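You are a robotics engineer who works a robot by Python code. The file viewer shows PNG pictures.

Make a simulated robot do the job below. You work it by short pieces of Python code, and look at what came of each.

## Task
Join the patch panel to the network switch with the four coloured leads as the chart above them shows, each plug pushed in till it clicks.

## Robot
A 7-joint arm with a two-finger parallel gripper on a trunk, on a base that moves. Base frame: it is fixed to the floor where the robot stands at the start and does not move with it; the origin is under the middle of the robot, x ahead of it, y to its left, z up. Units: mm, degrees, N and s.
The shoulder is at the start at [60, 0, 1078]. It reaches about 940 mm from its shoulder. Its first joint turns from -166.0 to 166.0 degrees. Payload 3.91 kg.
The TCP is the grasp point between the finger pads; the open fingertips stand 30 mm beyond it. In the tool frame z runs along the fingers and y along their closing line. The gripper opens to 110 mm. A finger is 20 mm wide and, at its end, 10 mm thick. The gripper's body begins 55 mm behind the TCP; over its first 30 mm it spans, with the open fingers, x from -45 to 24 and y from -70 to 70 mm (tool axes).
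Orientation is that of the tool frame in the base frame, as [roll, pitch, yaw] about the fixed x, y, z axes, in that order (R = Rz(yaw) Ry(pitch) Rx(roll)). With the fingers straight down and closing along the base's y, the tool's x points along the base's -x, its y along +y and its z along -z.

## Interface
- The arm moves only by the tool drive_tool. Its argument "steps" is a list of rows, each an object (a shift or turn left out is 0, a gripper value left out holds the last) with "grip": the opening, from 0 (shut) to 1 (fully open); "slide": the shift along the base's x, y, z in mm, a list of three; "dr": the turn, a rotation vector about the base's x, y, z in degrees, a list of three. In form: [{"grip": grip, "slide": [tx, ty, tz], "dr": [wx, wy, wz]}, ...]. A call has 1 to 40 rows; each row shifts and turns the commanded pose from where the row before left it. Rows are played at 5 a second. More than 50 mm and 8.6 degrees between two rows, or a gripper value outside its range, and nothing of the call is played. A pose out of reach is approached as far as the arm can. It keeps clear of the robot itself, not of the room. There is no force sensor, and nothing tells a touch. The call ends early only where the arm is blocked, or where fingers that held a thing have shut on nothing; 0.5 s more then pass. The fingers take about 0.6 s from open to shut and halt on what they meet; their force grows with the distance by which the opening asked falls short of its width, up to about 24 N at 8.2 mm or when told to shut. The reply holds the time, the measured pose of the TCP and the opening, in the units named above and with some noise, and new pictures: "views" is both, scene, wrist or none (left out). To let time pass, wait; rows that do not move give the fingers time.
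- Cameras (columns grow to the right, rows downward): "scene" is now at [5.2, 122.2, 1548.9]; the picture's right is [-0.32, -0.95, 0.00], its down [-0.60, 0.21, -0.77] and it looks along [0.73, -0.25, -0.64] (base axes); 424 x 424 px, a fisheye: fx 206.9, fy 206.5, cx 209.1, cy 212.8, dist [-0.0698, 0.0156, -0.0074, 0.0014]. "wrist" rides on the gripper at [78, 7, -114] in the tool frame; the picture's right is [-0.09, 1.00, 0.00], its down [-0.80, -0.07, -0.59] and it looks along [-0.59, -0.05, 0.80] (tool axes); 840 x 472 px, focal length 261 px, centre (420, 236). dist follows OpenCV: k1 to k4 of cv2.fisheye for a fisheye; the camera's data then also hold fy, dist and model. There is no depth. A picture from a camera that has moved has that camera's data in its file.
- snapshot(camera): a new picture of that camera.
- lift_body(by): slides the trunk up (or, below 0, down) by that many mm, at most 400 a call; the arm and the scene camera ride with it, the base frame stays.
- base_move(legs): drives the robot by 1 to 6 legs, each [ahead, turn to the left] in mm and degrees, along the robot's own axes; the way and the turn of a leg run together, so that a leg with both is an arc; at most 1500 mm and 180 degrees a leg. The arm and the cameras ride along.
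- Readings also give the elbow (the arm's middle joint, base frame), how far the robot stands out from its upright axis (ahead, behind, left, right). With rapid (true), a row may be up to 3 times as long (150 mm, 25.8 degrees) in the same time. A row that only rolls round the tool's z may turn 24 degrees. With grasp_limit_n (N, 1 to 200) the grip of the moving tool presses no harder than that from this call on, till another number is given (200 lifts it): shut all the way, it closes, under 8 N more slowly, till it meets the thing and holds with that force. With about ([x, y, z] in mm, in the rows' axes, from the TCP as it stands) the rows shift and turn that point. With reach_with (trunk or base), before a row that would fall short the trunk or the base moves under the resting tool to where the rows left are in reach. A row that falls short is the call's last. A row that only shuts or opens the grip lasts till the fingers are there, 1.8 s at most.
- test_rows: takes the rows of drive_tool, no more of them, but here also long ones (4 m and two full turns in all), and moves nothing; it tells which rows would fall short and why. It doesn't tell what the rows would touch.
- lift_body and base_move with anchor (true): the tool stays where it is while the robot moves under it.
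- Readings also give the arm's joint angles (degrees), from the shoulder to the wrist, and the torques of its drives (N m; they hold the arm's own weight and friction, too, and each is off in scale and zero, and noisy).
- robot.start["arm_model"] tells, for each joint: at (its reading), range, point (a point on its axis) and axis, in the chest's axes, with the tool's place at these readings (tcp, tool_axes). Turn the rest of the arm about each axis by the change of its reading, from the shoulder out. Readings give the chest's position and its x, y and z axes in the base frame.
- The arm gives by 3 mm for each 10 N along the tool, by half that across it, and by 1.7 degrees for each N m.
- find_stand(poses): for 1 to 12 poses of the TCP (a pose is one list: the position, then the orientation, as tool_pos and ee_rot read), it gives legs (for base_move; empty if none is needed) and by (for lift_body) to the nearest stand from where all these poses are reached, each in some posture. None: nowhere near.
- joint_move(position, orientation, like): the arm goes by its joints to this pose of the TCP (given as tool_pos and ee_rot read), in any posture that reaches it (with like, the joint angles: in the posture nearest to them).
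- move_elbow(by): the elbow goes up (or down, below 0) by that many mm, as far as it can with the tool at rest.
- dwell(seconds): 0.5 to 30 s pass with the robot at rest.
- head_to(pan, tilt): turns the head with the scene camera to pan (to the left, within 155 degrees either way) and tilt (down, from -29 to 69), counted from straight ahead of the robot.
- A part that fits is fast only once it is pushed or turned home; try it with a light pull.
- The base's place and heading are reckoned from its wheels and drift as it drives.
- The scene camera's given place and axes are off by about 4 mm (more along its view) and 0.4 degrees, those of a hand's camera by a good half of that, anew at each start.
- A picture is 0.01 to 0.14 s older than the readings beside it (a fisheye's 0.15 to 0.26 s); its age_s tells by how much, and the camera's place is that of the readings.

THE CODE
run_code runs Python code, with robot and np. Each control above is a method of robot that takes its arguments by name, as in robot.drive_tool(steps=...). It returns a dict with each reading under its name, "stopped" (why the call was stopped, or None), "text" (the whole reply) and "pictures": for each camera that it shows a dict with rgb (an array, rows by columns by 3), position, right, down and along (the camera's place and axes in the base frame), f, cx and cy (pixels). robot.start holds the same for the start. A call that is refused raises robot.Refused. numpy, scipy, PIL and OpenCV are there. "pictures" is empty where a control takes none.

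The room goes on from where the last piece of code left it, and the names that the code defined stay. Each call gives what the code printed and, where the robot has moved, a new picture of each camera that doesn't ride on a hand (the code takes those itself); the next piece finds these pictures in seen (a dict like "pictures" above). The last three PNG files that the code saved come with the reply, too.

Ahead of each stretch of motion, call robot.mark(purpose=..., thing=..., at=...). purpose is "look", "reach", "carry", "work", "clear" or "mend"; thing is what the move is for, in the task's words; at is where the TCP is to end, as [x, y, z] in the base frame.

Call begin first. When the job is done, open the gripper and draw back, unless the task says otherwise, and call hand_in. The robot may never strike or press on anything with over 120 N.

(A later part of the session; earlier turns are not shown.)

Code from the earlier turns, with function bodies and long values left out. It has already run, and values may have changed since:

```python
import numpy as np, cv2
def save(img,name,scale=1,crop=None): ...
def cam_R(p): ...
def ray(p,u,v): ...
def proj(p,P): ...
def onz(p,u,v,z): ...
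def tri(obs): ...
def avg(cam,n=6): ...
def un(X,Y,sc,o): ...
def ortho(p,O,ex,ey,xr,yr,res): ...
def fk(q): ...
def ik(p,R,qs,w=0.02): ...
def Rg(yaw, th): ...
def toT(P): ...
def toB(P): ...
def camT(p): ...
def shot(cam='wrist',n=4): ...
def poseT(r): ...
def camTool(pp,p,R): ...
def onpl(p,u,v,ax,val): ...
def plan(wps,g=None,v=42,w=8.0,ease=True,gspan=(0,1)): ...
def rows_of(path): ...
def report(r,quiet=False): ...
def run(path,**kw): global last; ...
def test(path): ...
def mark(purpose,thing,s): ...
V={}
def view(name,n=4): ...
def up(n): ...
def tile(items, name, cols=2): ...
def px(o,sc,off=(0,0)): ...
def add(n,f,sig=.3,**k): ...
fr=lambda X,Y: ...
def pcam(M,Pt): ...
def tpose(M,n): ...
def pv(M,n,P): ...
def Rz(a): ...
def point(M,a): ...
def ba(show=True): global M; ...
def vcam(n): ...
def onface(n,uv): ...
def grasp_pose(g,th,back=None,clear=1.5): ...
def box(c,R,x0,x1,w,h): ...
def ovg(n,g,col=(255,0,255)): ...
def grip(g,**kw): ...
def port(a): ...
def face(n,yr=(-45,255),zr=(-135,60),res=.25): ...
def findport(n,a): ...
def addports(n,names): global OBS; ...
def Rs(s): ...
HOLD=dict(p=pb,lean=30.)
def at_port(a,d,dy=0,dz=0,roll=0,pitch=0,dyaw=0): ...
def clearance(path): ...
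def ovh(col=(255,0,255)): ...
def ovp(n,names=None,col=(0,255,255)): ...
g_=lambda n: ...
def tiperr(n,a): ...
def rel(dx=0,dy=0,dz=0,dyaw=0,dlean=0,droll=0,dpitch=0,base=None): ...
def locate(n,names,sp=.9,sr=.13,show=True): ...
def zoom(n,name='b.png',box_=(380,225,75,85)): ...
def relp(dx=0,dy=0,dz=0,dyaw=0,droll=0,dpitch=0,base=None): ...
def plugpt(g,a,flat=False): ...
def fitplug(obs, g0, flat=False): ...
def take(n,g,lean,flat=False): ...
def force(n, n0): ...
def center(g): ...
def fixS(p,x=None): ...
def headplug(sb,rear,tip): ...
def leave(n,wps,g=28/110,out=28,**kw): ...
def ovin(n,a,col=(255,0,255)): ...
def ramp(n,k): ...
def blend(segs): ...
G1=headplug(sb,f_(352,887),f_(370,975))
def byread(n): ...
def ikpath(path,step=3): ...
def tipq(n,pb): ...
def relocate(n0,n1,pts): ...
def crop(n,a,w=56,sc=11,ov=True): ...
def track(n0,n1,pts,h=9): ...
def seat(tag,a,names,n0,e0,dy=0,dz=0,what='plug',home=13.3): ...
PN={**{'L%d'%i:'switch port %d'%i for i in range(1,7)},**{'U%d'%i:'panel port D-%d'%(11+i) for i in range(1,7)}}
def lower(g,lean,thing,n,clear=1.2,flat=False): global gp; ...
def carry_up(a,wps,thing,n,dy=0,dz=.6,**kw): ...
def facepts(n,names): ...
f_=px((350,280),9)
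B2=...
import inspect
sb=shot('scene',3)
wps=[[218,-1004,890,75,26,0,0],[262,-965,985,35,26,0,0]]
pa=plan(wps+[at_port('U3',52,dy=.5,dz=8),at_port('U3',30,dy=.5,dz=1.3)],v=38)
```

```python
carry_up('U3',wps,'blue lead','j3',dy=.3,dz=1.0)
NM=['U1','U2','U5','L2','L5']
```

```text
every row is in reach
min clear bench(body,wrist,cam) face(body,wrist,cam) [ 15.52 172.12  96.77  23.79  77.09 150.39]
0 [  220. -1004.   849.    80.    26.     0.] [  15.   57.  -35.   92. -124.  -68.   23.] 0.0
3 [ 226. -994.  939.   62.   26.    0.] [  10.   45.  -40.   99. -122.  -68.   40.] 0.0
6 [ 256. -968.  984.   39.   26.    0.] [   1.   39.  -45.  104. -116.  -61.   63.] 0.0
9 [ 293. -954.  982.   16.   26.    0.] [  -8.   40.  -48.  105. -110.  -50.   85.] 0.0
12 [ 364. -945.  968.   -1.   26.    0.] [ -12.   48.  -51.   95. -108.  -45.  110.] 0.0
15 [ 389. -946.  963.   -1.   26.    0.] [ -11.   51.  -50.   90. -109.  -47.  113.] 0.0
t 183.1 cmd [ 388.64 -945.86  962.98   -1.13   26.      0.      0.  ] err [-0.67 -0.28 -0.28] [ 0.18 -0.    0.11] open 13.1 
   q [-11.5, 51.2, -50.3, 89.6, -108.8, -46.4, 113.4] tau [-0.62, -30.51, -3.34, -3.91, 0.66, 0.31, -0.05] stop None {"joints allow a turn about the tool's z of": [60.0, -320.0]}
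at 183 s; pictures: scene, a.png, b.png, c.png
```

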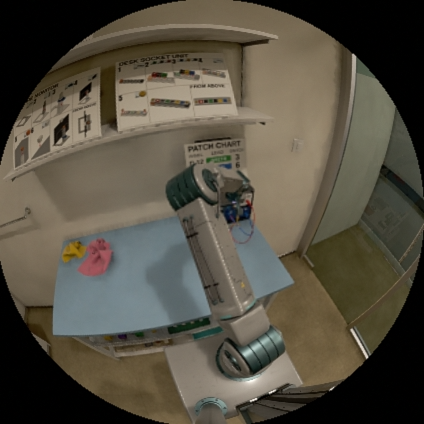

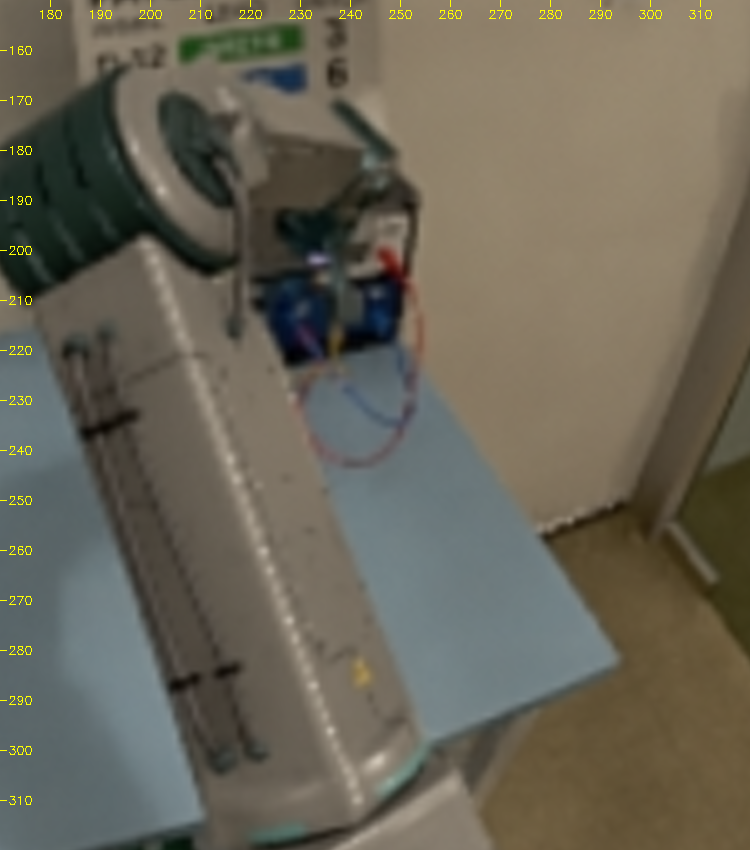

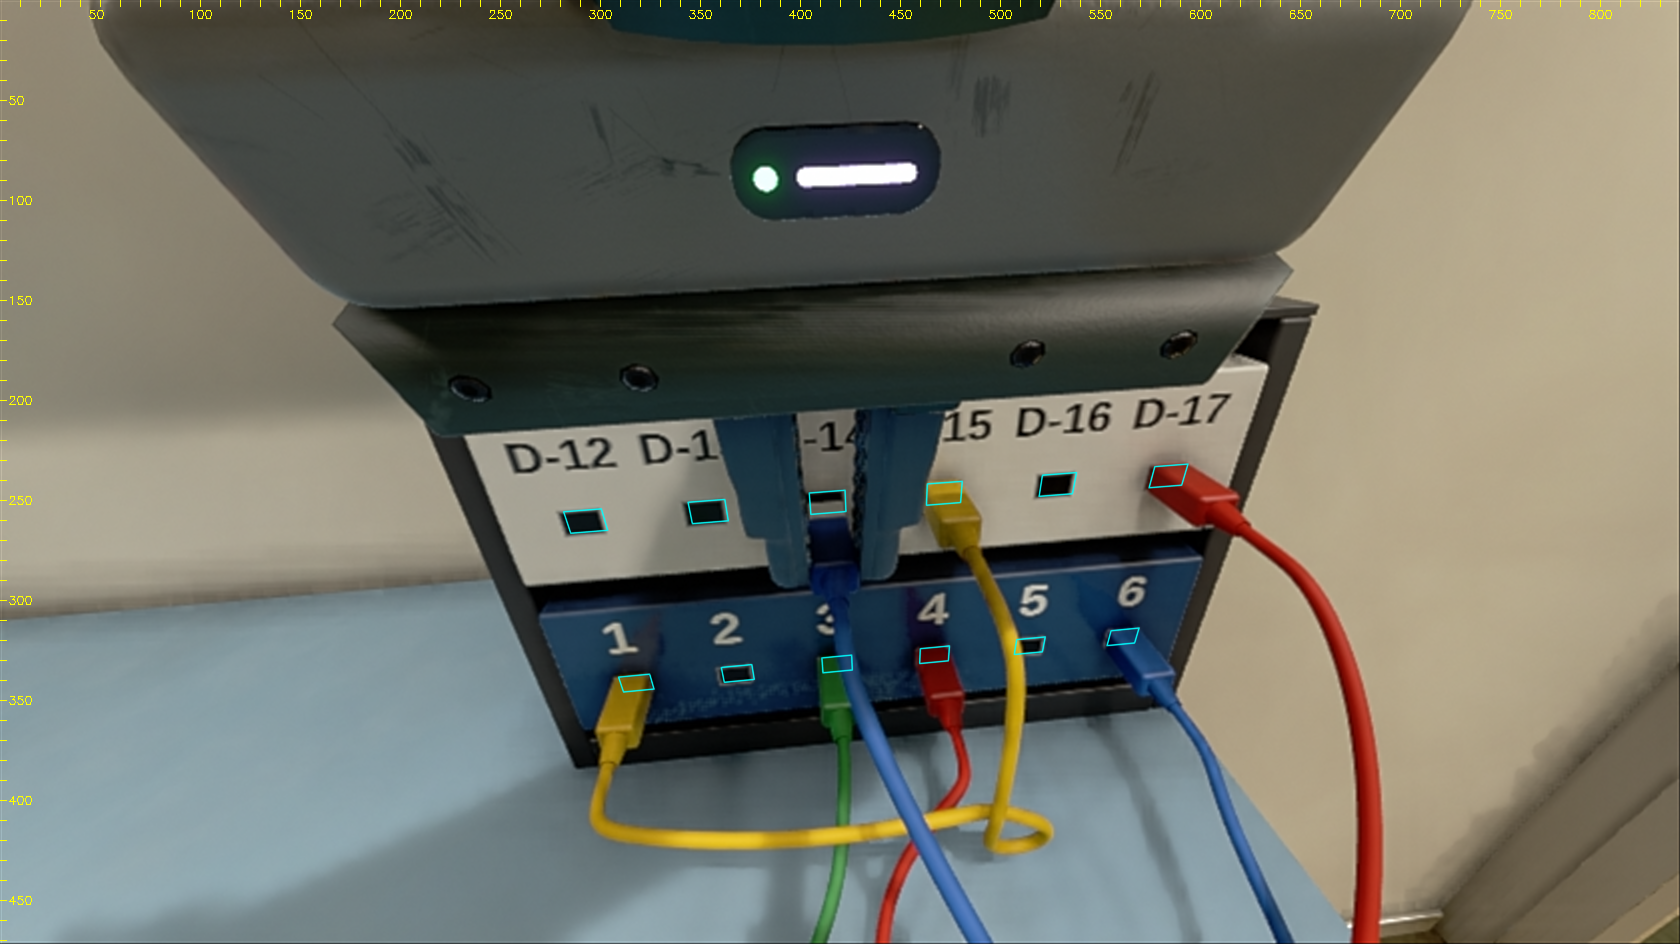

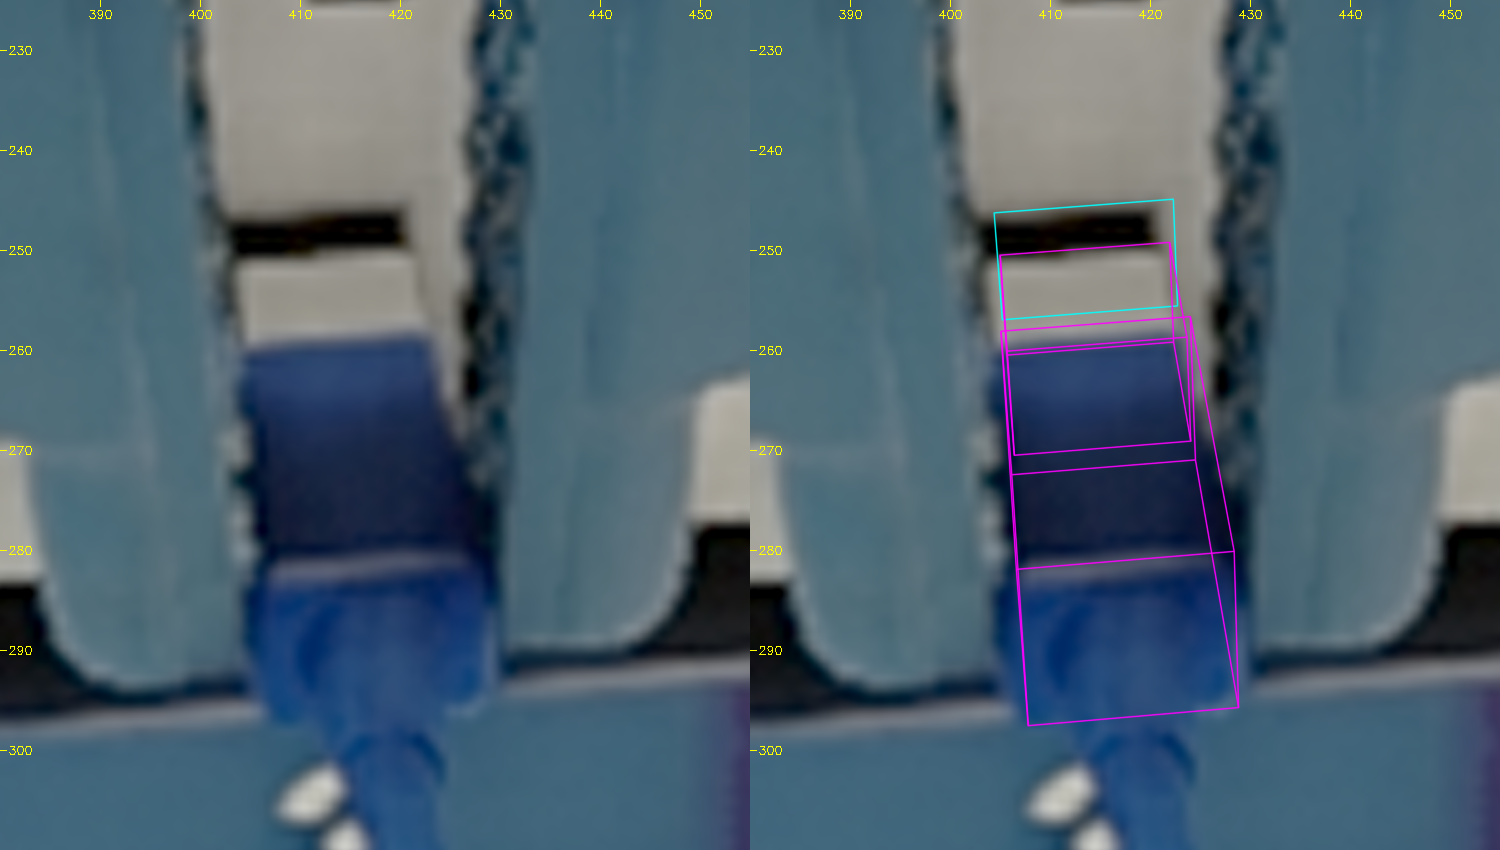

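```python
NM=['U1','U2','U5','L2']
locate('j3',NM);e=tiperr('j3','U3')
print([k for k in V][-16:])
ks=[k for k in V if abs(V[k]['cmd'][1]+988)<3 and abs(V[k]['cmd'][2]-962)<4];print(ks,[V[k]['cmd'] for k in ks])
tile([(g_(ks[0]),392,235,45,70,12),(g_('j3'),392,235,45,70,12),(g_('j3'),392,235,45,70,12,ovp('j3')+ovh())],'a.png',3)
```

```text
j3 dev [ 0.08 -1.65  0.26  0.17 -0.1   0.12] res px 0.08 [6, 11, 5, 5]
tip rel port [-5.12 -1.16  1.36] axis deg [0.1  0.15]
['h5b', 'h5c', 'h6', 'i0', 'i1', 'i2', 'i3', 'i4a', 'i4b', 'i4c', 'i5', 'j0', 'j1', 'j2b', 'j2c', 'j3']
Traceback (most recent call last):
  File "code89", line 4, in <module>
    ks=[k for k in V if abs(V[k]['cmd'][1]+988)<3 and abs(V[k]['cmd'][2]-962)<4];print(ks,[V[k]['cmd'] for k in ks])
                            ~~~~^^^^^^^
KeyError: 'cmd'
at 183 s; pictures: none, as the robot has not moved
```

```python
print([(k,V[k]['cmd']) for k in ['i2','i3','i4a']])
tile([(g_('i3'),392,235,45,70,12,ovp('i3')+ovh()),(g_('i3'),392,235,45,70,12),(g_('j3'),392,235,45,70,12),(g_('j3'),392,235,45,70,12,ovp('j3')+ovh())],'a.png',4)
tiperr('i3','U4');tiperr('i4a','U4');tiperr('i4b','U4');tiperr('i4c','U4')
```

```text
[('i2', array([ 245.16, -812.92,  834.51,   90.83,   26.  ,    0.  ,    0.  ])), ('i3', array([ 387.81, -988.05,  962.58,   -1.13,   26.  ,    0.  ,    0.  ])), ('i4a', array([ 397.95, -987.74,  962.44,   -1.13,   26.  ,    0.  ,    0.  ]))]
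tip rel port [-5.12 -0.94  0.63] axis deg [0.17 0.06]
tip rel port [ 3.26 -0.57  1.34] axis deg [ 0.12 -0.03]
tip rel port [12.74 -0.59  1.2 ] axis deg [ 0.23 -1.09]
tip rel port [12.6  -0.57  1.31] axis deg [0.04 0.45]
at 183 s; pictures: none, as the robot has not moved
```

```python
tile([(g_('i3'),392,235,45,70,9,ovp('i3')+ovh()),(g_('i3'),392,235,45,70,9),(g_('j3'),392,235,45,70,9),(g_('j3'),392,235,45,70,9,ovp('j3')+ovh())],'b.png',4)
tile([(g_('i3'),398,240,32,25,25,ovp('i3')),(g_('j3'),398,240,32,25,25,ovp('j3'))],'c.png',2)
```

```text
at 183 s; pictures: b.png, c.png
```

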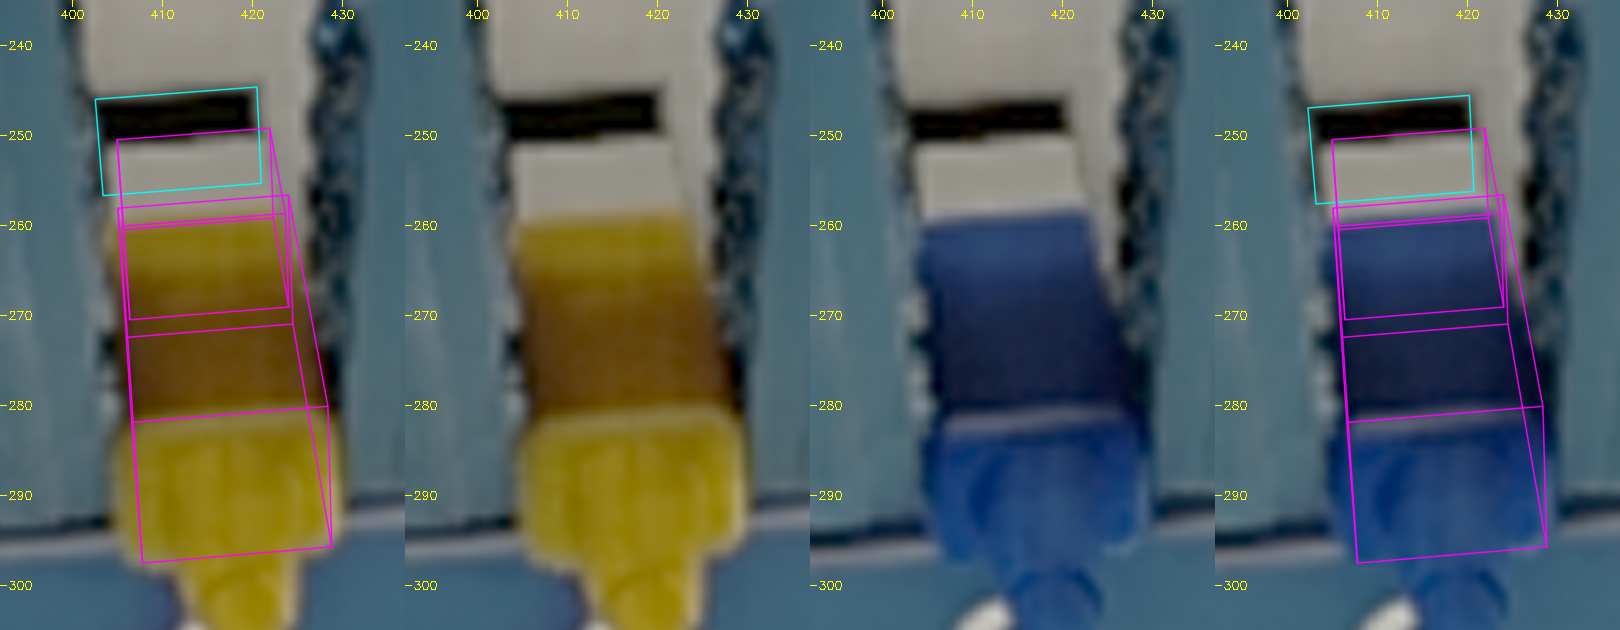

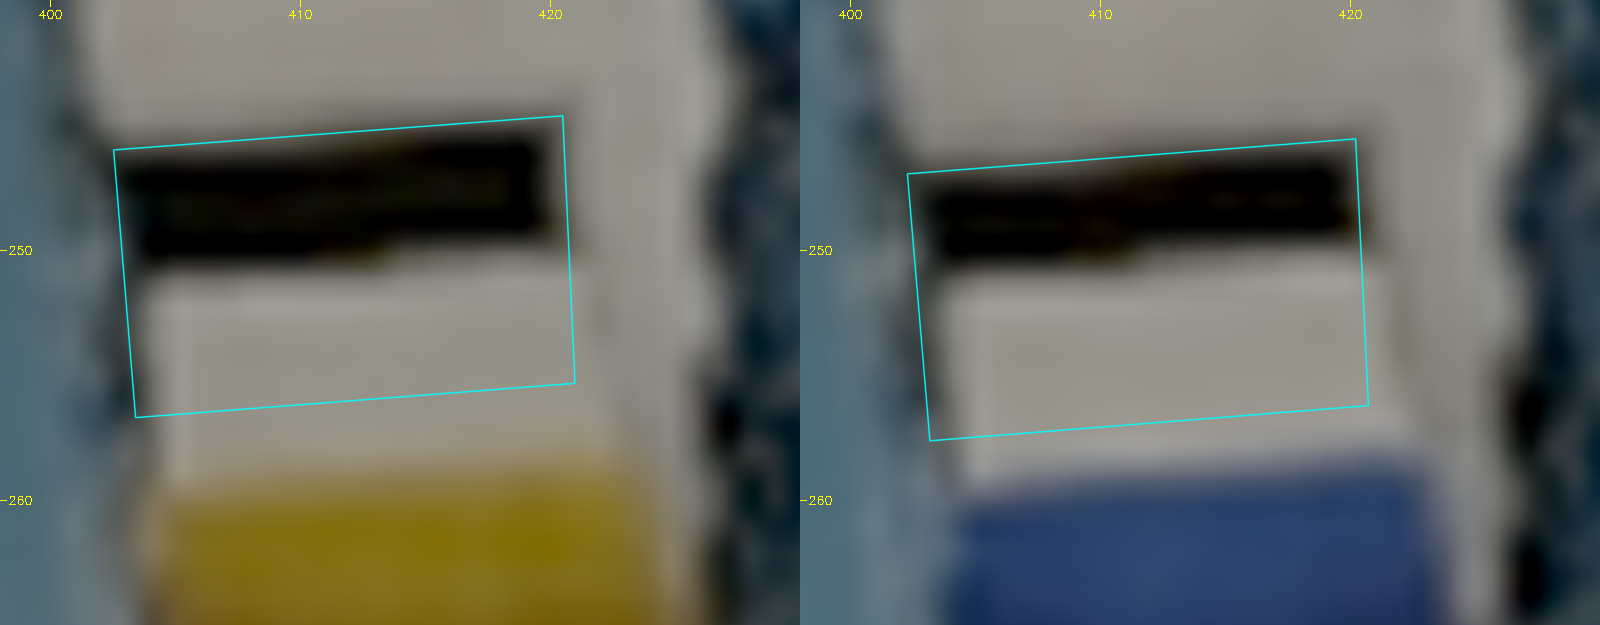

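```python
e=tiperr('j3','U3')
ok=seat('j4','U3',NM,'j3',e[0],dy=.6,dz=-.1,what='blue plug',home=12.9);print(ok)
```

```text
tip rel port [-5.12 -1.16  1.36] axis deg [0.1  0.15]
t 184.4 cmd [ 398.78 -945.46  962.88   -1.13   26.      0.      0.  ] err [-2.24  0.59  0.12] [0.   0.2  0.03] open 13.1 
   q [-11.2, 52.2, -50.4, 87.6, -109.4, -47.2, 114.9] tau [-2.41, -30.33, -3.18, -4.77, 1.25, 0.55, -0.01] stop None {"joints allow a turn about the tool's z of": [60.0, -320.0]}
j4a dev [-2.67 -1.33  0.42  0.05  0.15  0.01] res px 0.08 [6, 6, 5, 6]
tip rel port [ 2.13 -0.42  1.25] axis deg [-0.01 -0.1 ]
force N [ 3.55  0.28 -0.49]
t 185.8 cmd [ 413.97 -945.76  962.88   -1.13   26.      0.      0.  ] err [-8.5  -0.55  2.22] [0.3  1.19 0.06] open 13.1 
   q [-10.7, 54.0, -50.9, 84.0, -111.0, -49.2, 118.1] tau [-2.97, -33.86, -3.17, -8.43, 4.22, 2.33, -0.03] stop None {"joints allow a turn about the tool's z of": [50.0, -320.0]}
j4b dev [-8.48 -1.6   1.18  0.29  1.12  0.05] res px 0.08 [8, 5, 5, 5]
tip rel port [11.06 -0.67  1.35] axis deg [ 0.03 -1.07]
force N [18.76 -1.24  0.03]
t 186.9 cmd [ 402.21 -945.52  962.88   -1.13   26.      0.      0.  ] err [ 1.99 -0.18  0.32] [-0.1  -0.3  -0.02] open 13.1 
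   q [-11.1, 52.8, -50.3, 86.5, -109.1, -47.0, 115.5] tau [-1.94, -31.09, -2.86, -2.62, -0.2, -0.47, -0.07] stop None {"joints allow a turn about the tool's z of": [60.0, -320.0]}
j4c [ 2.38 -1.51  0.31 -0.06 -0.28 -0.1 ] [ 0.1  0.  -0.  -0.   0.   0.   0.   0.  -0.1 -0. ]
tip rel port [10.83 -0.62  1.44] axis deg [-0.12  0.34]
force N [-5.68  2.09  1.09]
True
at 187 s; pictures: scene, b.png
```

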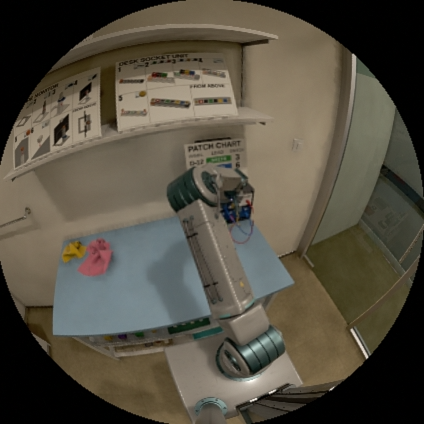

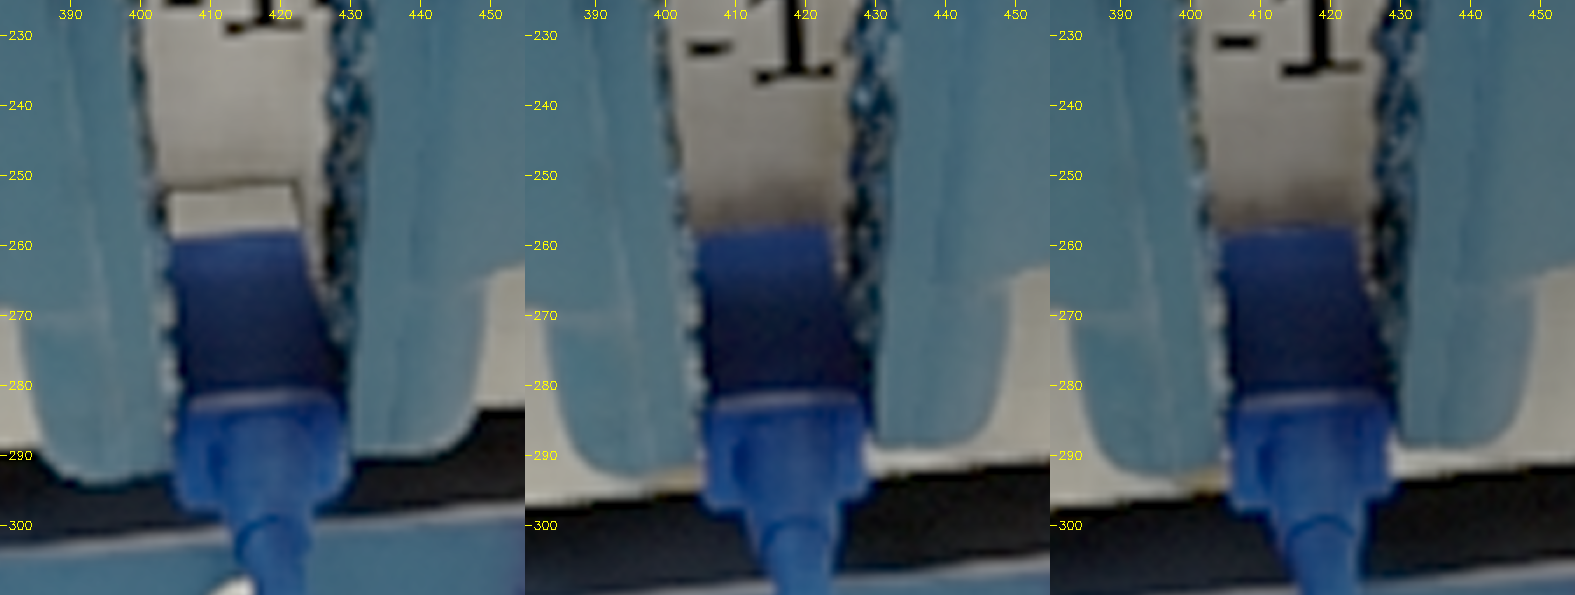

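```python
for k,a in [('i3','U4'),('i4a','U4'),('i4b','U4'),('i4c','U4'),('j3','U3'),('j4a','U3'),('j4b','U3'),('j4c','U3')]:
    p,R=V[k]['read'];nn=Rg(0,26).T[:,0];K=Rz(M['rack'][3])
    print(k,'cmd',((V[k]['cmd'][:3]+Rs(V[k]['cmd'])@(HOLD['p']+13.7*nn)-port(a))@K),'read',(p+R@(HOLD['p']+13.7*nn)-port(a))@K)
force('i4b','i3');force('i4c','i3')
tile([(g_(k),392,235,45,70,9) for k in['i4b','j4b','i4c','j4c']],'b.png',4)
tile([('j4c',250,200,400,200,4)],'c.png')
```

```text
i3 cmd [-5.3 -0.   0.6] read [-5.07 -0.07  1.32]
i4a cmd [4.82 0.5  0.47] read [3.52 0.06 0.86]
i4b cmd [22.79  0.5   0.47] read [12.24  1.62  1.71]
i4c cmd [9.91 0.5  0.47] read [12.61 -0.03  1.1 ]
j3 cmd [-5.3  0.3  1. ] read [-5.96  0.17  0.72]
j4a cmd [4.82 0.9  0.9 ] read [2.48 1.47 0.89]
j4b cmd [20.02  0.9   0.9 ] read [10.96  0.35  2.31]
j4c cmd [8.26 0.9  0.9 ] read [10.4   0.7   1.43]
force N [22.4  -2.27  0.94]
force N [-6.26  1.73  1.11]
at 187 s; pictures: b.png, c.png
```

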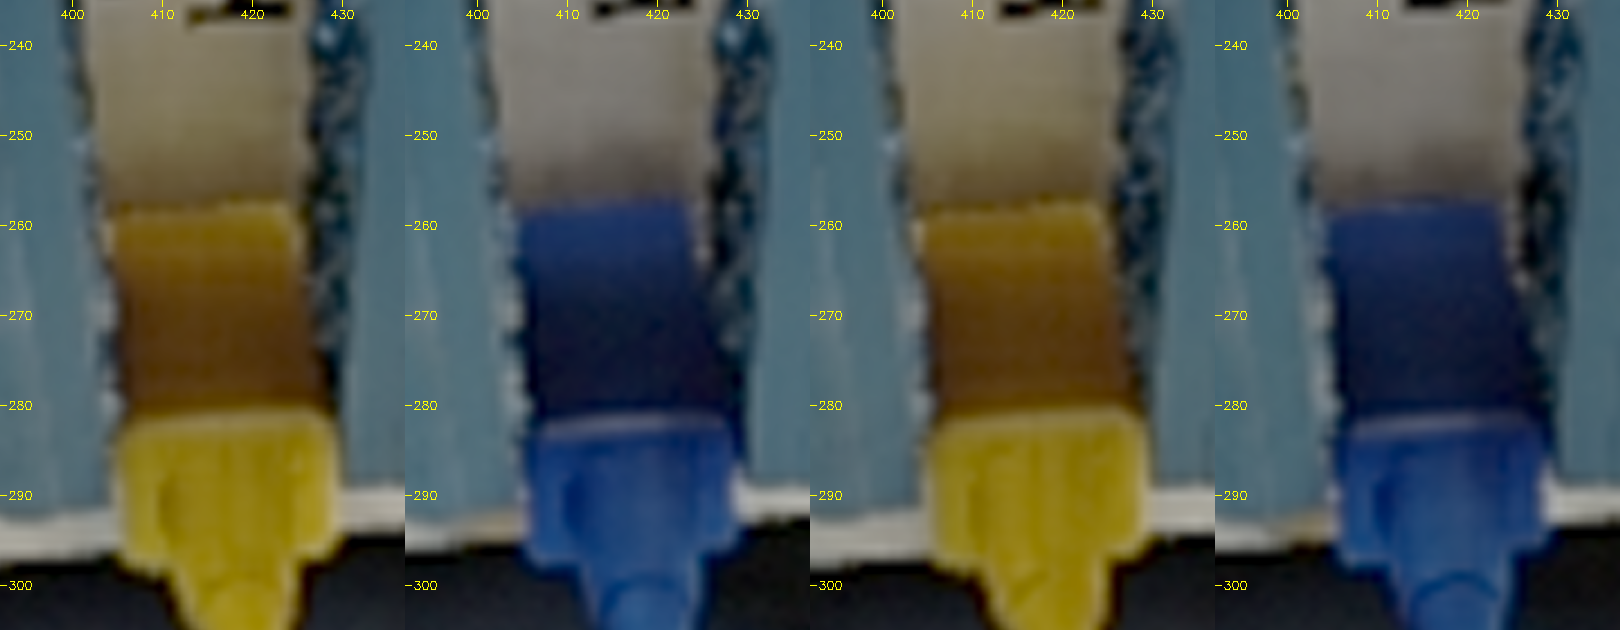

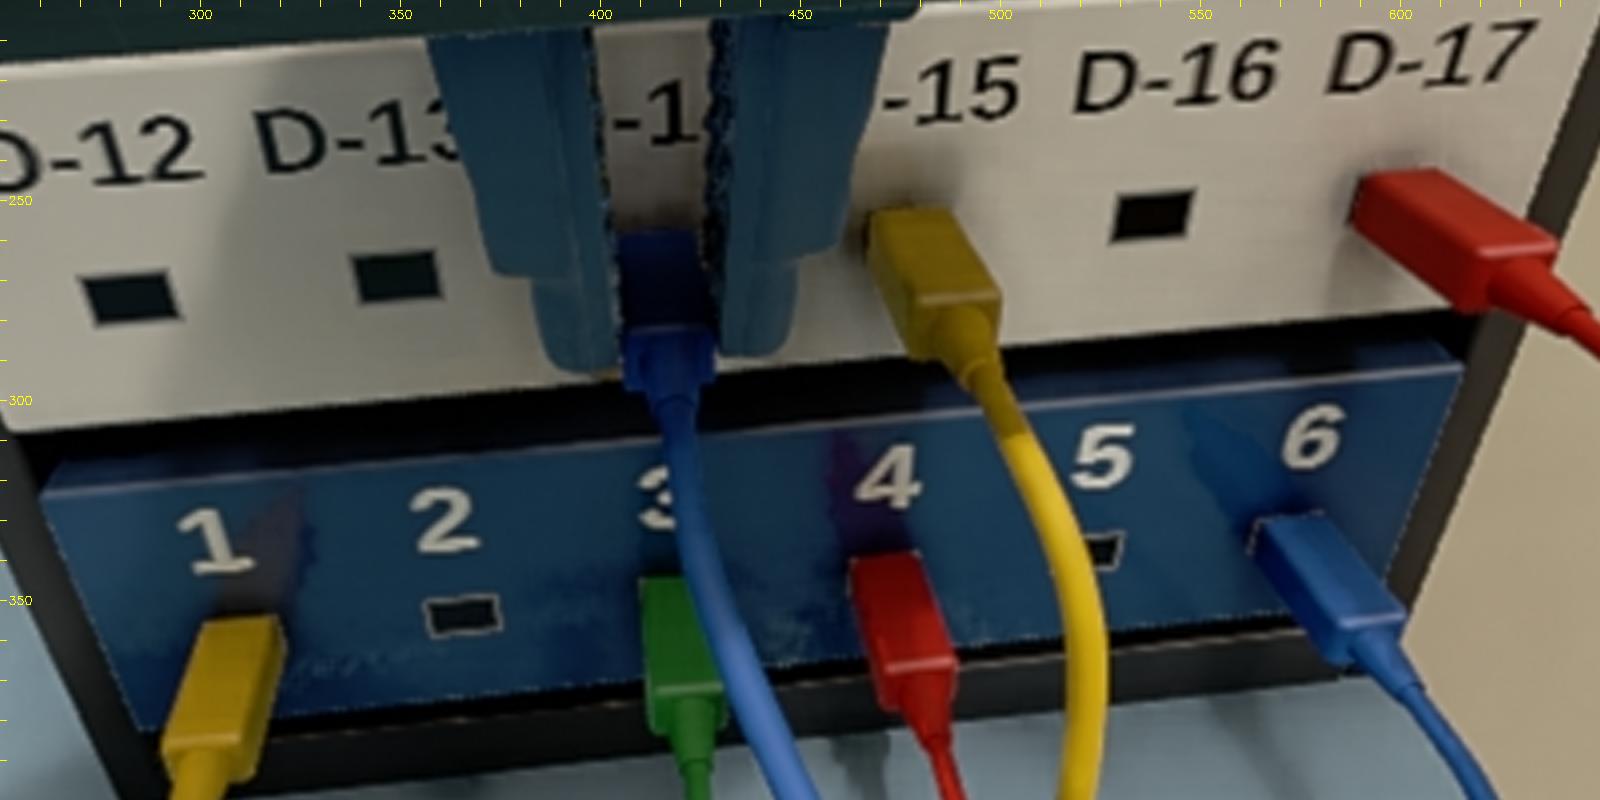

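```python
sB=V['j4b']['cmd'].copy();sT=relp(3.3,base=sB)
mark('work','blue plug into panel port D-14',relp(4.4))
run(plan([sT],v=5));n='j5b';view(n);locate(n,NM);tiperr(n,'U3');force(n,'j3')
tile([(g_(k),392,225,45,80,9) for k in['i4b','j4b','j5b']],'b.png',3)
```

```text
t 188.3 cmd [ 417.27 -945.82  962.88   -1.13   26.      0.      0.  ] err [-11.83  -1.02   0.62] [0.21 1.6  0.11] open 13.3 
   q [-10.5, 54.5, -51.0, 83.1, -111.4, -50.0, 118.9] tau [-3.32, -36.64, -3.37, -9.64, 5.43, 3.46, 0.01] stop None {"joints allow a turn about the tool's z of": [50.0, -320.0]}
j5b dev [-10.61  -1.61   1.64   0.37   1.56   0.09] res px 0.09 [8, 5, 5, 5]
tip rel port [12.03 -0.66  1.52] axis deg [ 0.08 -1.51]
force N [25.62 -2.76  0.09]
at 188 s; pictures: scene, b.png
```

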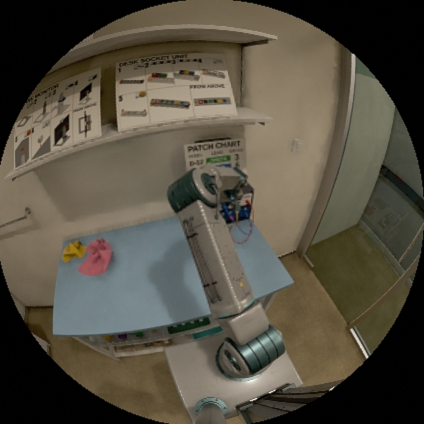

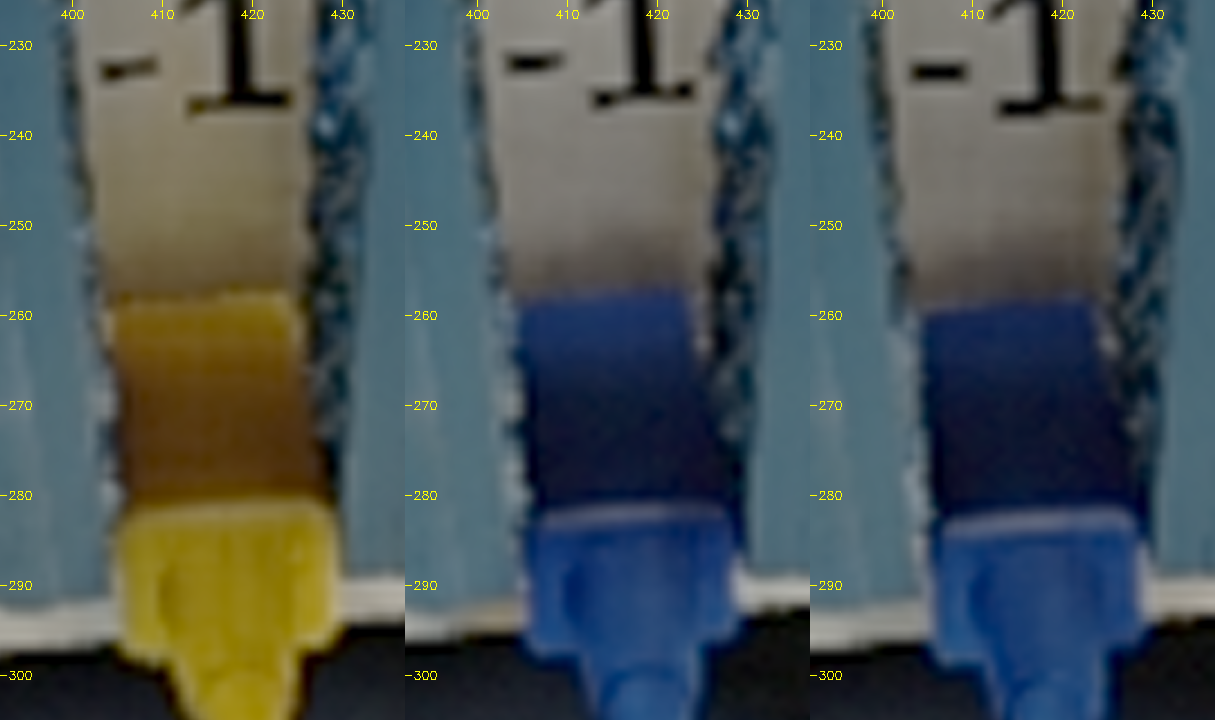

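```python
for k in['i3','i4a','i4b','i4c','j3','j4a','j4b','j4c','j5b']: print(k,M['d_'+k])
force('i4a','i3')
tile([(g_(k),395,240,40,65,10) for k in['i2','i4a','j4a','j2c']],'a.png',4)
import scipy.ndimage as ndi
def prof(k,u0=409,u1=420,v0=226,v1=302):
    im=np.asarray(g_(k),float);vs=np.arange(v0,v1,.1);out=0
    for u in np.arange(u0,u1+.1,.5):
        out=out+np.stack([ndi.map_coordinates(im[...,c],[vs-(u-414)*.075,np.full_like(vs,u)],order=3) for c in range(3)],1)
    return vs,out/len(np.arange(u0,u1+.1,.5))
from PIL import Image,ImageDraw
W=Image.new('RGB',(1560,1080),'white');d=ImageDraw.Draw(W)
for i,k in enumerate(['i3','i4a','i4b','i4c','j3','j4a','j4b','j4c','j5b']):
    vs,pr=prof(k)
    for v in range(226,302,2): d.line([((v-226)*20,i*120),((v-226)*20,i*120+120)],fill=(220,220,220) if v%10 else (120,120,120))
    for c,col in enumerate(['red','green','blue']): d.line([((v-226)*20,i*120+118-p*.6) for v,p in zip(vs,pr[:,c])],fill=col)
    d.text((3,i*120+3),k,fill='black')
for v in range(230,302,10): d.text(((v-226)*20+2,2),str(v),fill='black')
W.save('b.png')
```

```text
i3 [ 0.13 -1.14 -0.01  0.09 -0.    0.18]
i4a [-1.58 -1.19  0.89  0.06  0.08  0.13]
i4b [-9.56 -1.26  1.48  0.37  1.14  0.24]
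i4c [ 2.45 -1.18  0.54 -0.03 -0.39  0.05]
j3 [ 0.08 -1.65  0.26  0.17 -0.1   0.12]
j4a [-2.67 -1.33  0.42  0.05  0.15  0.01]
j4b [-8.48 -1.6   1.18  0.29  1.12  0.05]
j4c [ 2.38 -1.51  0.31 -0.06 -0.28 -0.1 ]
j5b [-10.61  -1.61   1.64   0.37   1.56   0.09]
force N [2.63 0.31 0.42]
at 188 s; pictures: a.png, b.png
```

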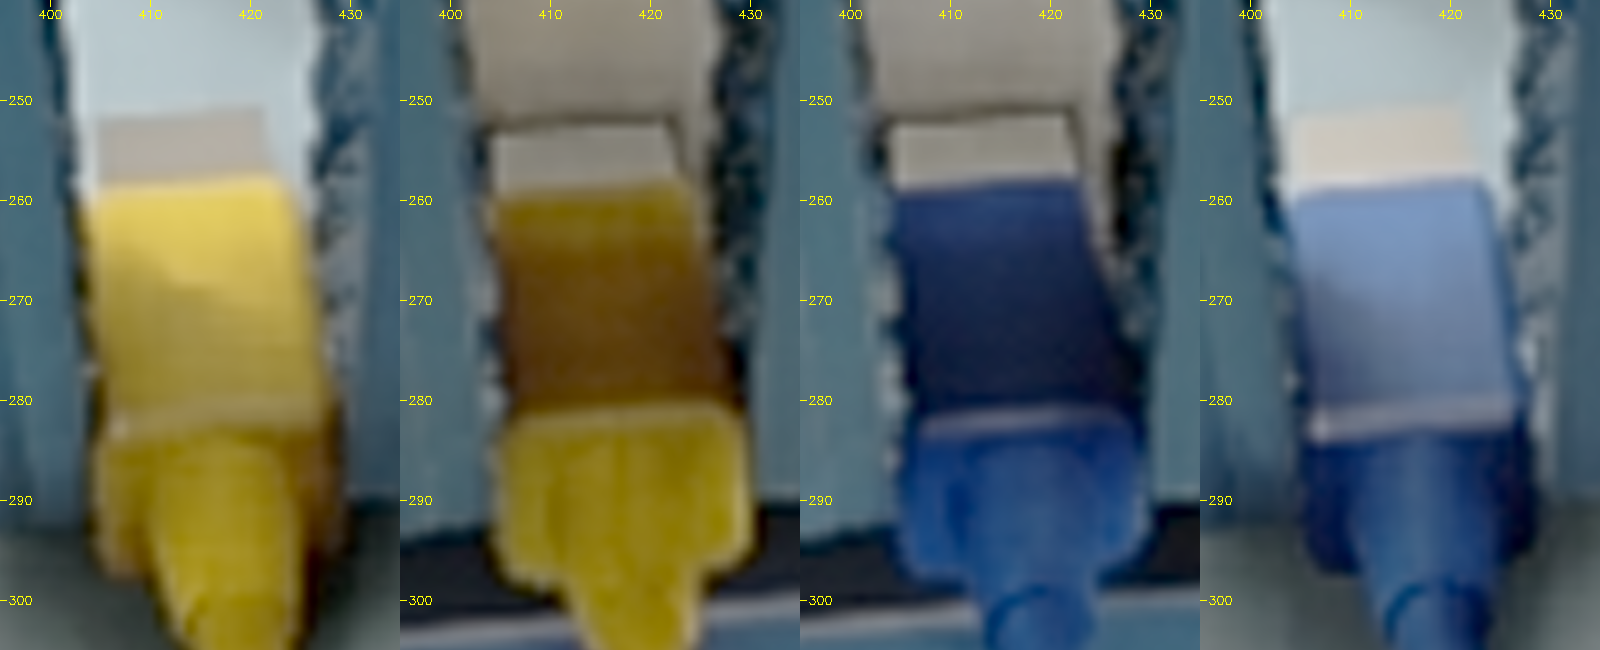

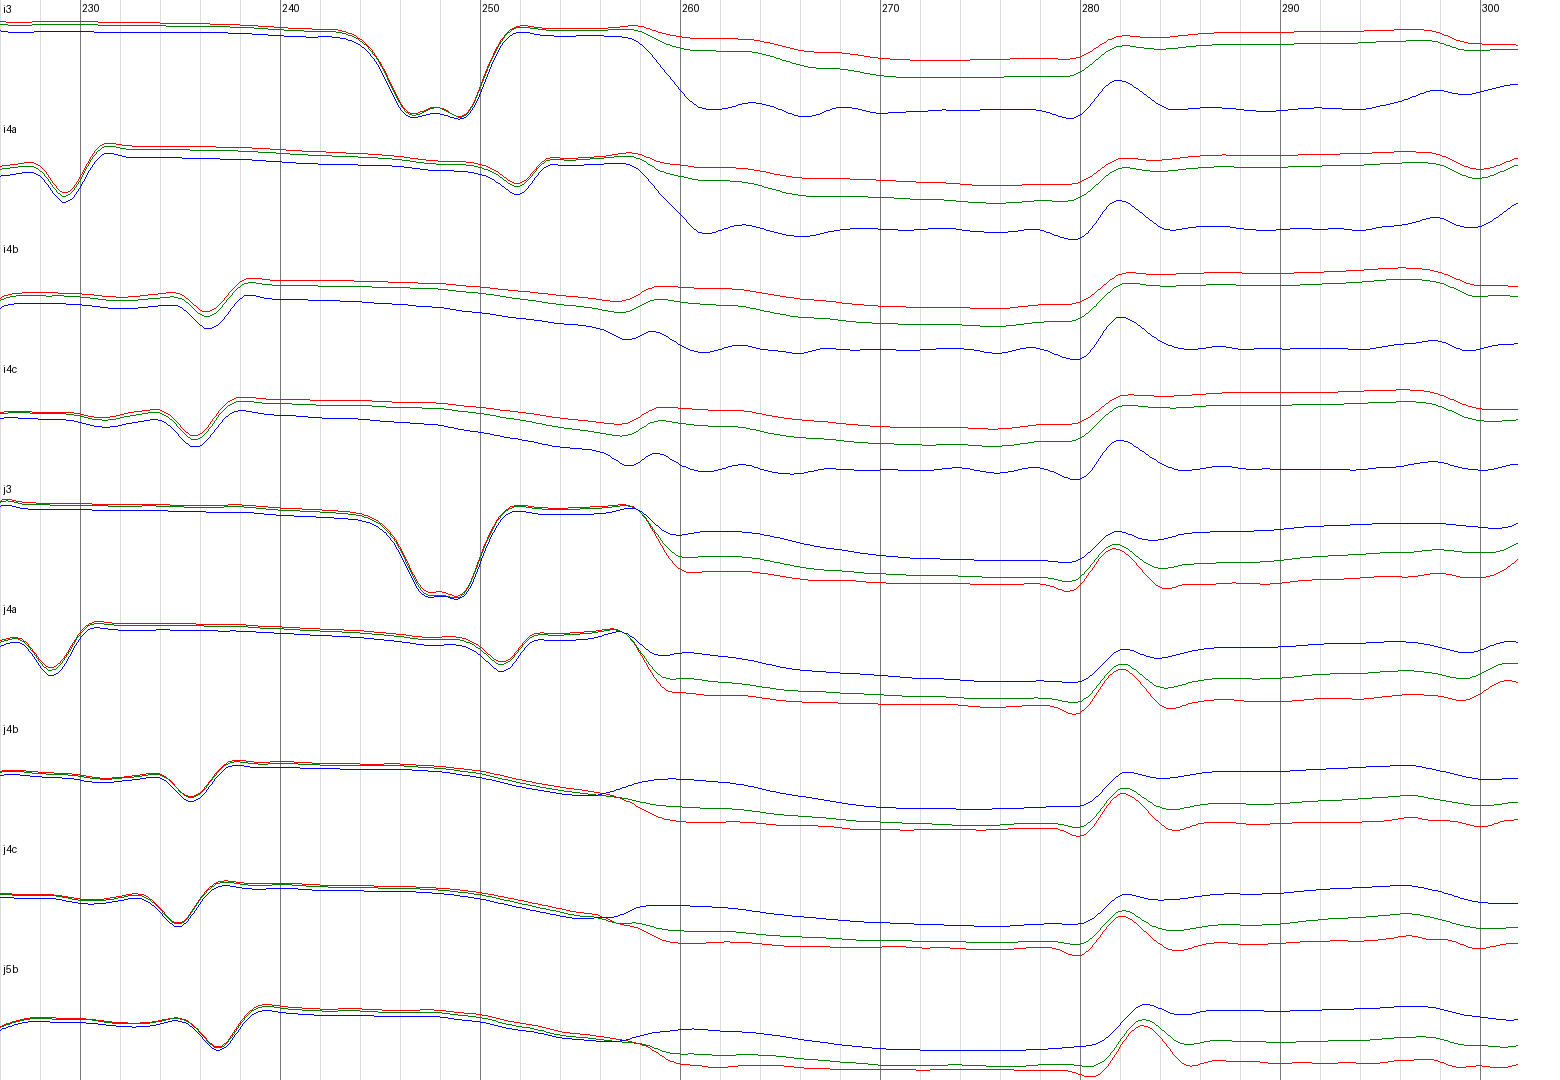

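```python
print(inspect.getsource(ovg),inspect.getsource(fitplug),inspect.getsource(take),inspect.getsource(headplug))
print(G1)
sb=shot('scene',3)
g=np.array([87,-847,167.])
tile([(sb['rgb'],190,200,90,110,8),(g_('j2b'),220,200,80,40,10,ovg('j2b',g))],'a.png',2)
gp=np.r_[grasp_pose(g,26),0];hov=gp+np.r_[[0,0,55]-8*Rz(g[2])[:,0],0,0,0,0]
path,s1=leave('j5b',[[335,-932,1005,18,26,0,0],[215,-885,985,105,26,0,0],hov],out=24,v=40)
ikpath(path);print(len(path))
```

```text
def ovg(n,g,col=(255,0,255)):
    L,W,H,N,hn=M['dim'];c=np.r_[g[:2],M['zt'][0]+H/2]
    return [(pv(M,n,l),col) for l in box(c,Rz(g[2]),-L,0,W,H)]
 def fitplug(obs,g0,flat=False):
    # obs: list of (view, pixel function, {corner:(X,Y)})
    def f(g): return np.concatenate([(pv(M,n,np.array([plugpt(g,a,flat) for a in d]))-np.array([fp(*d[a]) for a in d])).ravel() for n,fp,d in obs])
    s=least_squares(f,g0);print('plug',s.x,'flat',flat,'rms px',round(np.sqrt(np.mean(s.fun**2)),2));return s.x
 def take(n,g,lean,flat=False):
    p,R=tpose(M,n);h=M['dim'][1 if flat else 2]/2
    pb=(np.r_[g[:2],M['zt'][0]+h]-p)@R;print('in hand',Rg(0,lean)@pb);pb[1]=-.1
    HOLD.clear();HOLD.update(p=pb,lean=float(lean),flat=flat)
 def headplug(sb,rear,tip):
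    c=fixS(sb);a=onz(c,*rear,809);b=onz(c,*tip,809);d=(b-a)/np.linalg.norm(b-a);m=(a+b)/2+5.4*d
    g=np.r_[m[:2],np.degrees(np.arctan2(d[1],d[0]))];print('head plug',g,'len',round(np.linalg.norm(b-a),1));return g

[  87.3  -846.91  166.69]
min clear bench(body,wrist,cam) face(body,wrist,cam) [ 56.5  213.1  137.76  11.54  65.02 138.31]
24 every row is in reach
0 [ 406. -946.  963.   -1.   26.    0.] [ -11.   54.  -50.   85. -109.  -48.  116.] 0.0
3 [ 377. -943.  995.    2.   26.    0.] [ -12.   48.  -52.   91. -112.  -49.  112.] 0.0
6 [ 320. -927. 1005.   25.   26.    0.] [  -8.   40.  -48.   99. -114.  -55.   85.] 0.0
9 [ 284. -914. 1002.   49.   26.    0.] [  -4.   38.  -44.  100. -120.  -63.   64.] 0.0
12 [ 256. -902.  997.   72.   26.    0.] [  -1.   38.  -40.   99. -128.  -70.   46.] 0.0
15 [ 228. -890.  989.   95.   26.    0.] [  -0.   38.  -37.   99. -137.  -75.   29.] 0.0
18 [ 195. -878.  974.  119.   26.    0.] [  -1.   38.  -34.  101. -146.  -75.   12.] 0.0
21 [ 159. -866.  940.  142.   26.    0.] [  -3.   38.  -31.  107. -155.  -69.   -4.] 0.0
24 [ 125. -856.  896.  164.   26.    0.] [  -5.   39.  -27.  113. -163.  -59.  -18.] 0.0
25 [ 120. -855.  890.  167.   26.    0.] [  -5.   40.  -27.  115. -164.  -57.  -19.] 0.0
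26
at 188 s; pictures: scene, a.png
```

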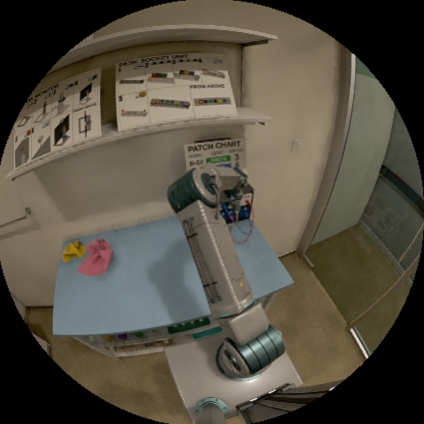

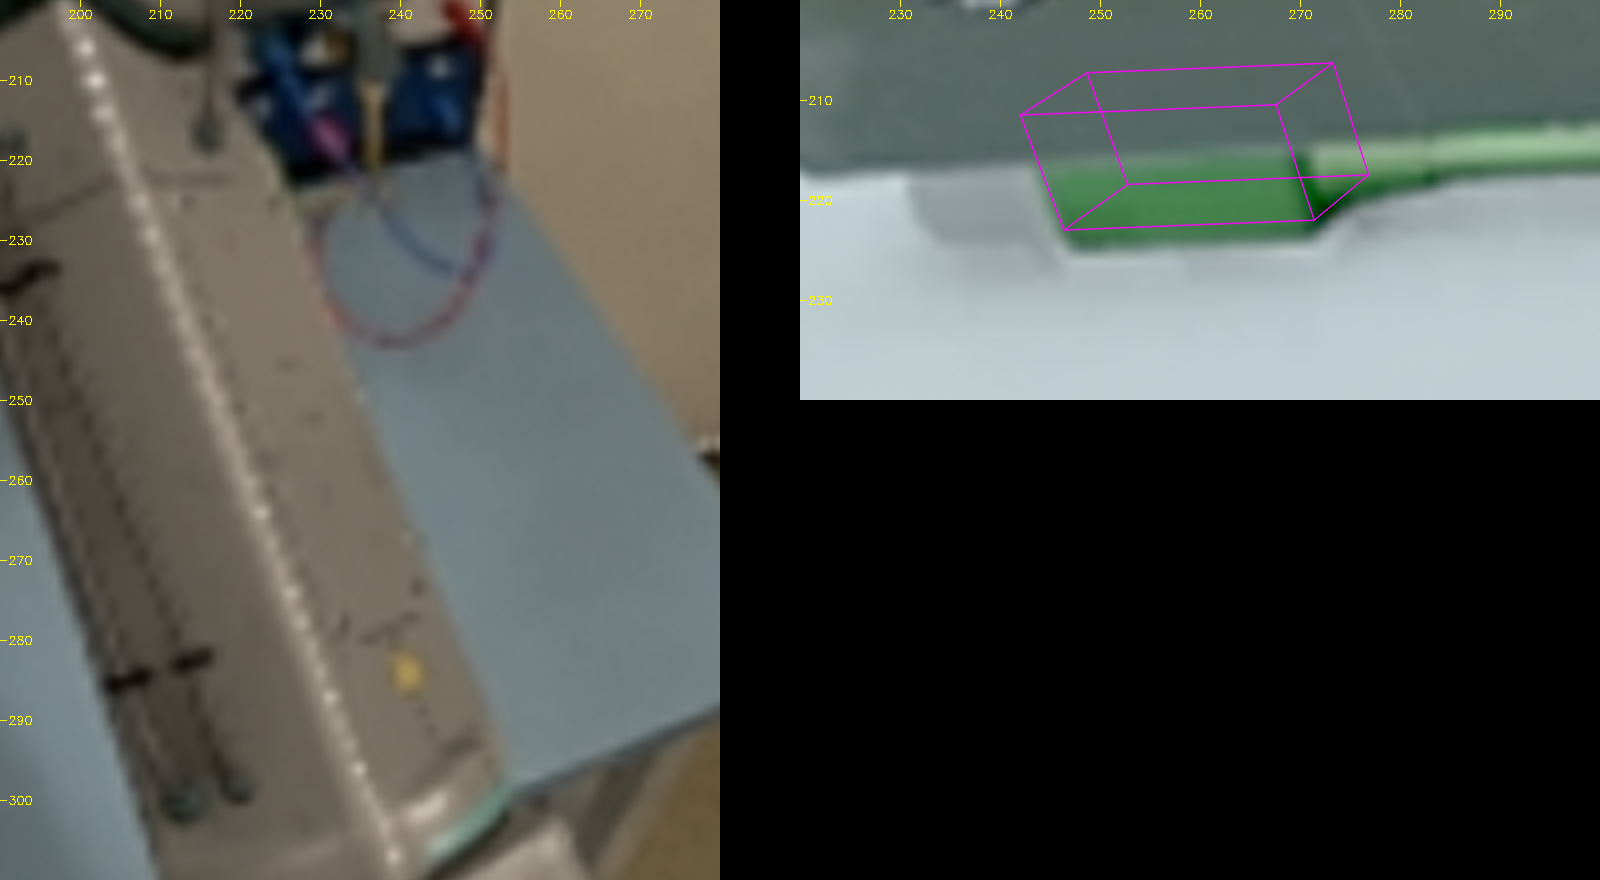

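```python
am=robot.start['arm_model'];print([ (j['range']) for j in (am['joints'] if isinstance(am,dict) and 'joints' in am else am)] if True else am)
test_=robot.test_rows(steps=rows_of(path+[((hov+gp)/2,28/110),(gp,28/110)]));print(test_['text']);print(test_.keys())
ikpath(path+[(gp,28/110)],step=30)
for s,g_0 in path[:7]: print(s,g_0)
```

```text
Traceback (most recent call last):
  File "code97", line 1, in <module>
    am=robot.start['arm_model'];print([ (j['range']) for j in (am['joints'] if isinstance(am,dict) and 'joints' in am else am)] if True else am)
                                         ~^^^^^^^^^
TypeError: string indices must be integers, not 'str'
at 188 s; pictures: none, as the robot has not moved
```

```python
print(am['range'])
test_=robot.test_rows(steps=rows_of(path+[((hov+gp)/2,28/110),(gp,28/110)]));print(test_['text'])
ikpath(path+[(gp,28/110)],step=30)
for s,g_0 in path[:7]: print(s,g_0)
```

```text
[[-164.0, 164.0], [-84.0, 118.0], [-147.0, 147.0], [2.0, 147.0], [-164.0, 164.0], [-115.0, 115.0], [-172.0, 172.0]]
every row is in reach
0 [ 406. -946.  963.   -1.   26.    0.] [ -11.   54.  -50.   85. -109.  -48.  116.] 0.0
26 [ 112. -853.  835.  167.   26.    0.] [  -3.   46.  -24.  115. -161.  -50.  -21.] 0.0
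[ 406.46 -945.82  962.88   -1.13   26.      0.      0.  ] 0.0
[ 406.46 -945.82  962.88   -1.13   26.      0.      0.  ] 0.2545454545454545
[ 400.72 -945.74  977.34   -1.13   26.      0.      0.  ] 0.2545454545454545
[ 377.24 -943.03  994.88    2.08   26.      0.      0.  ] 0.2545454545454545
[ 354.11 -937.47 1002.27    9.86   26.      0.      0.  ] 0.2545454545454545
[ 335.77 -932.23 1004.99   17.64   26.      0.      0.  ] 0.2545454545454545
[ 320.33 -927.4  1004.83   25.42   26.      0.      0.  ] 0.2545454545454545
at 188 s; pictures: scene
```

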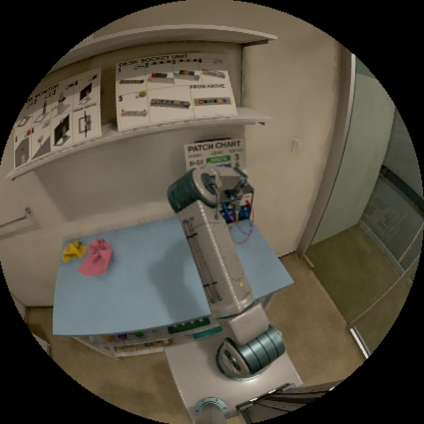

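```python
mark('clear','blue plug in panel port D-14',path[4][0]);run(path[:5]);view('j6')
mark('reach','green lead, free plug',hov);run(path[5:]);view('k1')
tile([('j6',300,200,350,180,4.5)],'a.png');tile([('k1',0,0,840,472,1.6,ovg('k1',g))],'b.png')
uv=pv(M,'k1',np.array([[g[0]+12,g[1]-3,808]]))[0];u0,v0=int(uv[0]-30),int(uv[1]-32);print(u0,v0)
tile([(g_('k1'),u0,v0,60,64,13),(g_('k1'),u0,v0,60,64,13,ovg('k1',g))],'c.png')
```

```text
t 189.9 cmd [ 354.11 -937.47 1002.27    9.86   26.      0.      0.  ] err [-0.15  1.48  0.93] [-0.34 -0.16  0.07] open 27.9 
   q [-12.0, 43.6, -50.6, 95.3, -112.1, -50.3, 101.4] tau [-0.37, -27.45, -3.29, -4.36, 0.55, 0.21, 0.0] stop None {"joints allow a turn about the tool's z of": [70.0, -300.0]}
t 194.5 cmd [ 119.78 -854.57  890.01  167.     26.      0.      0.  ] err [-1.35 -0.21  0.59] [ 0.26 -0.06 -0.23] open 27.9 
   q [-15.5, 43.9, -40.5, 114.8, -153.5, -60.2, -29.4] tau [-0.53, -24.45, -2.07, -2.26, -0.12, -0.17, 0.03] stop None {"joints allow a turn about the tool's z of": [240.0, -150.0]}
388 299
at 194 s; pictures: scene, a.png, b.png, c.png
```

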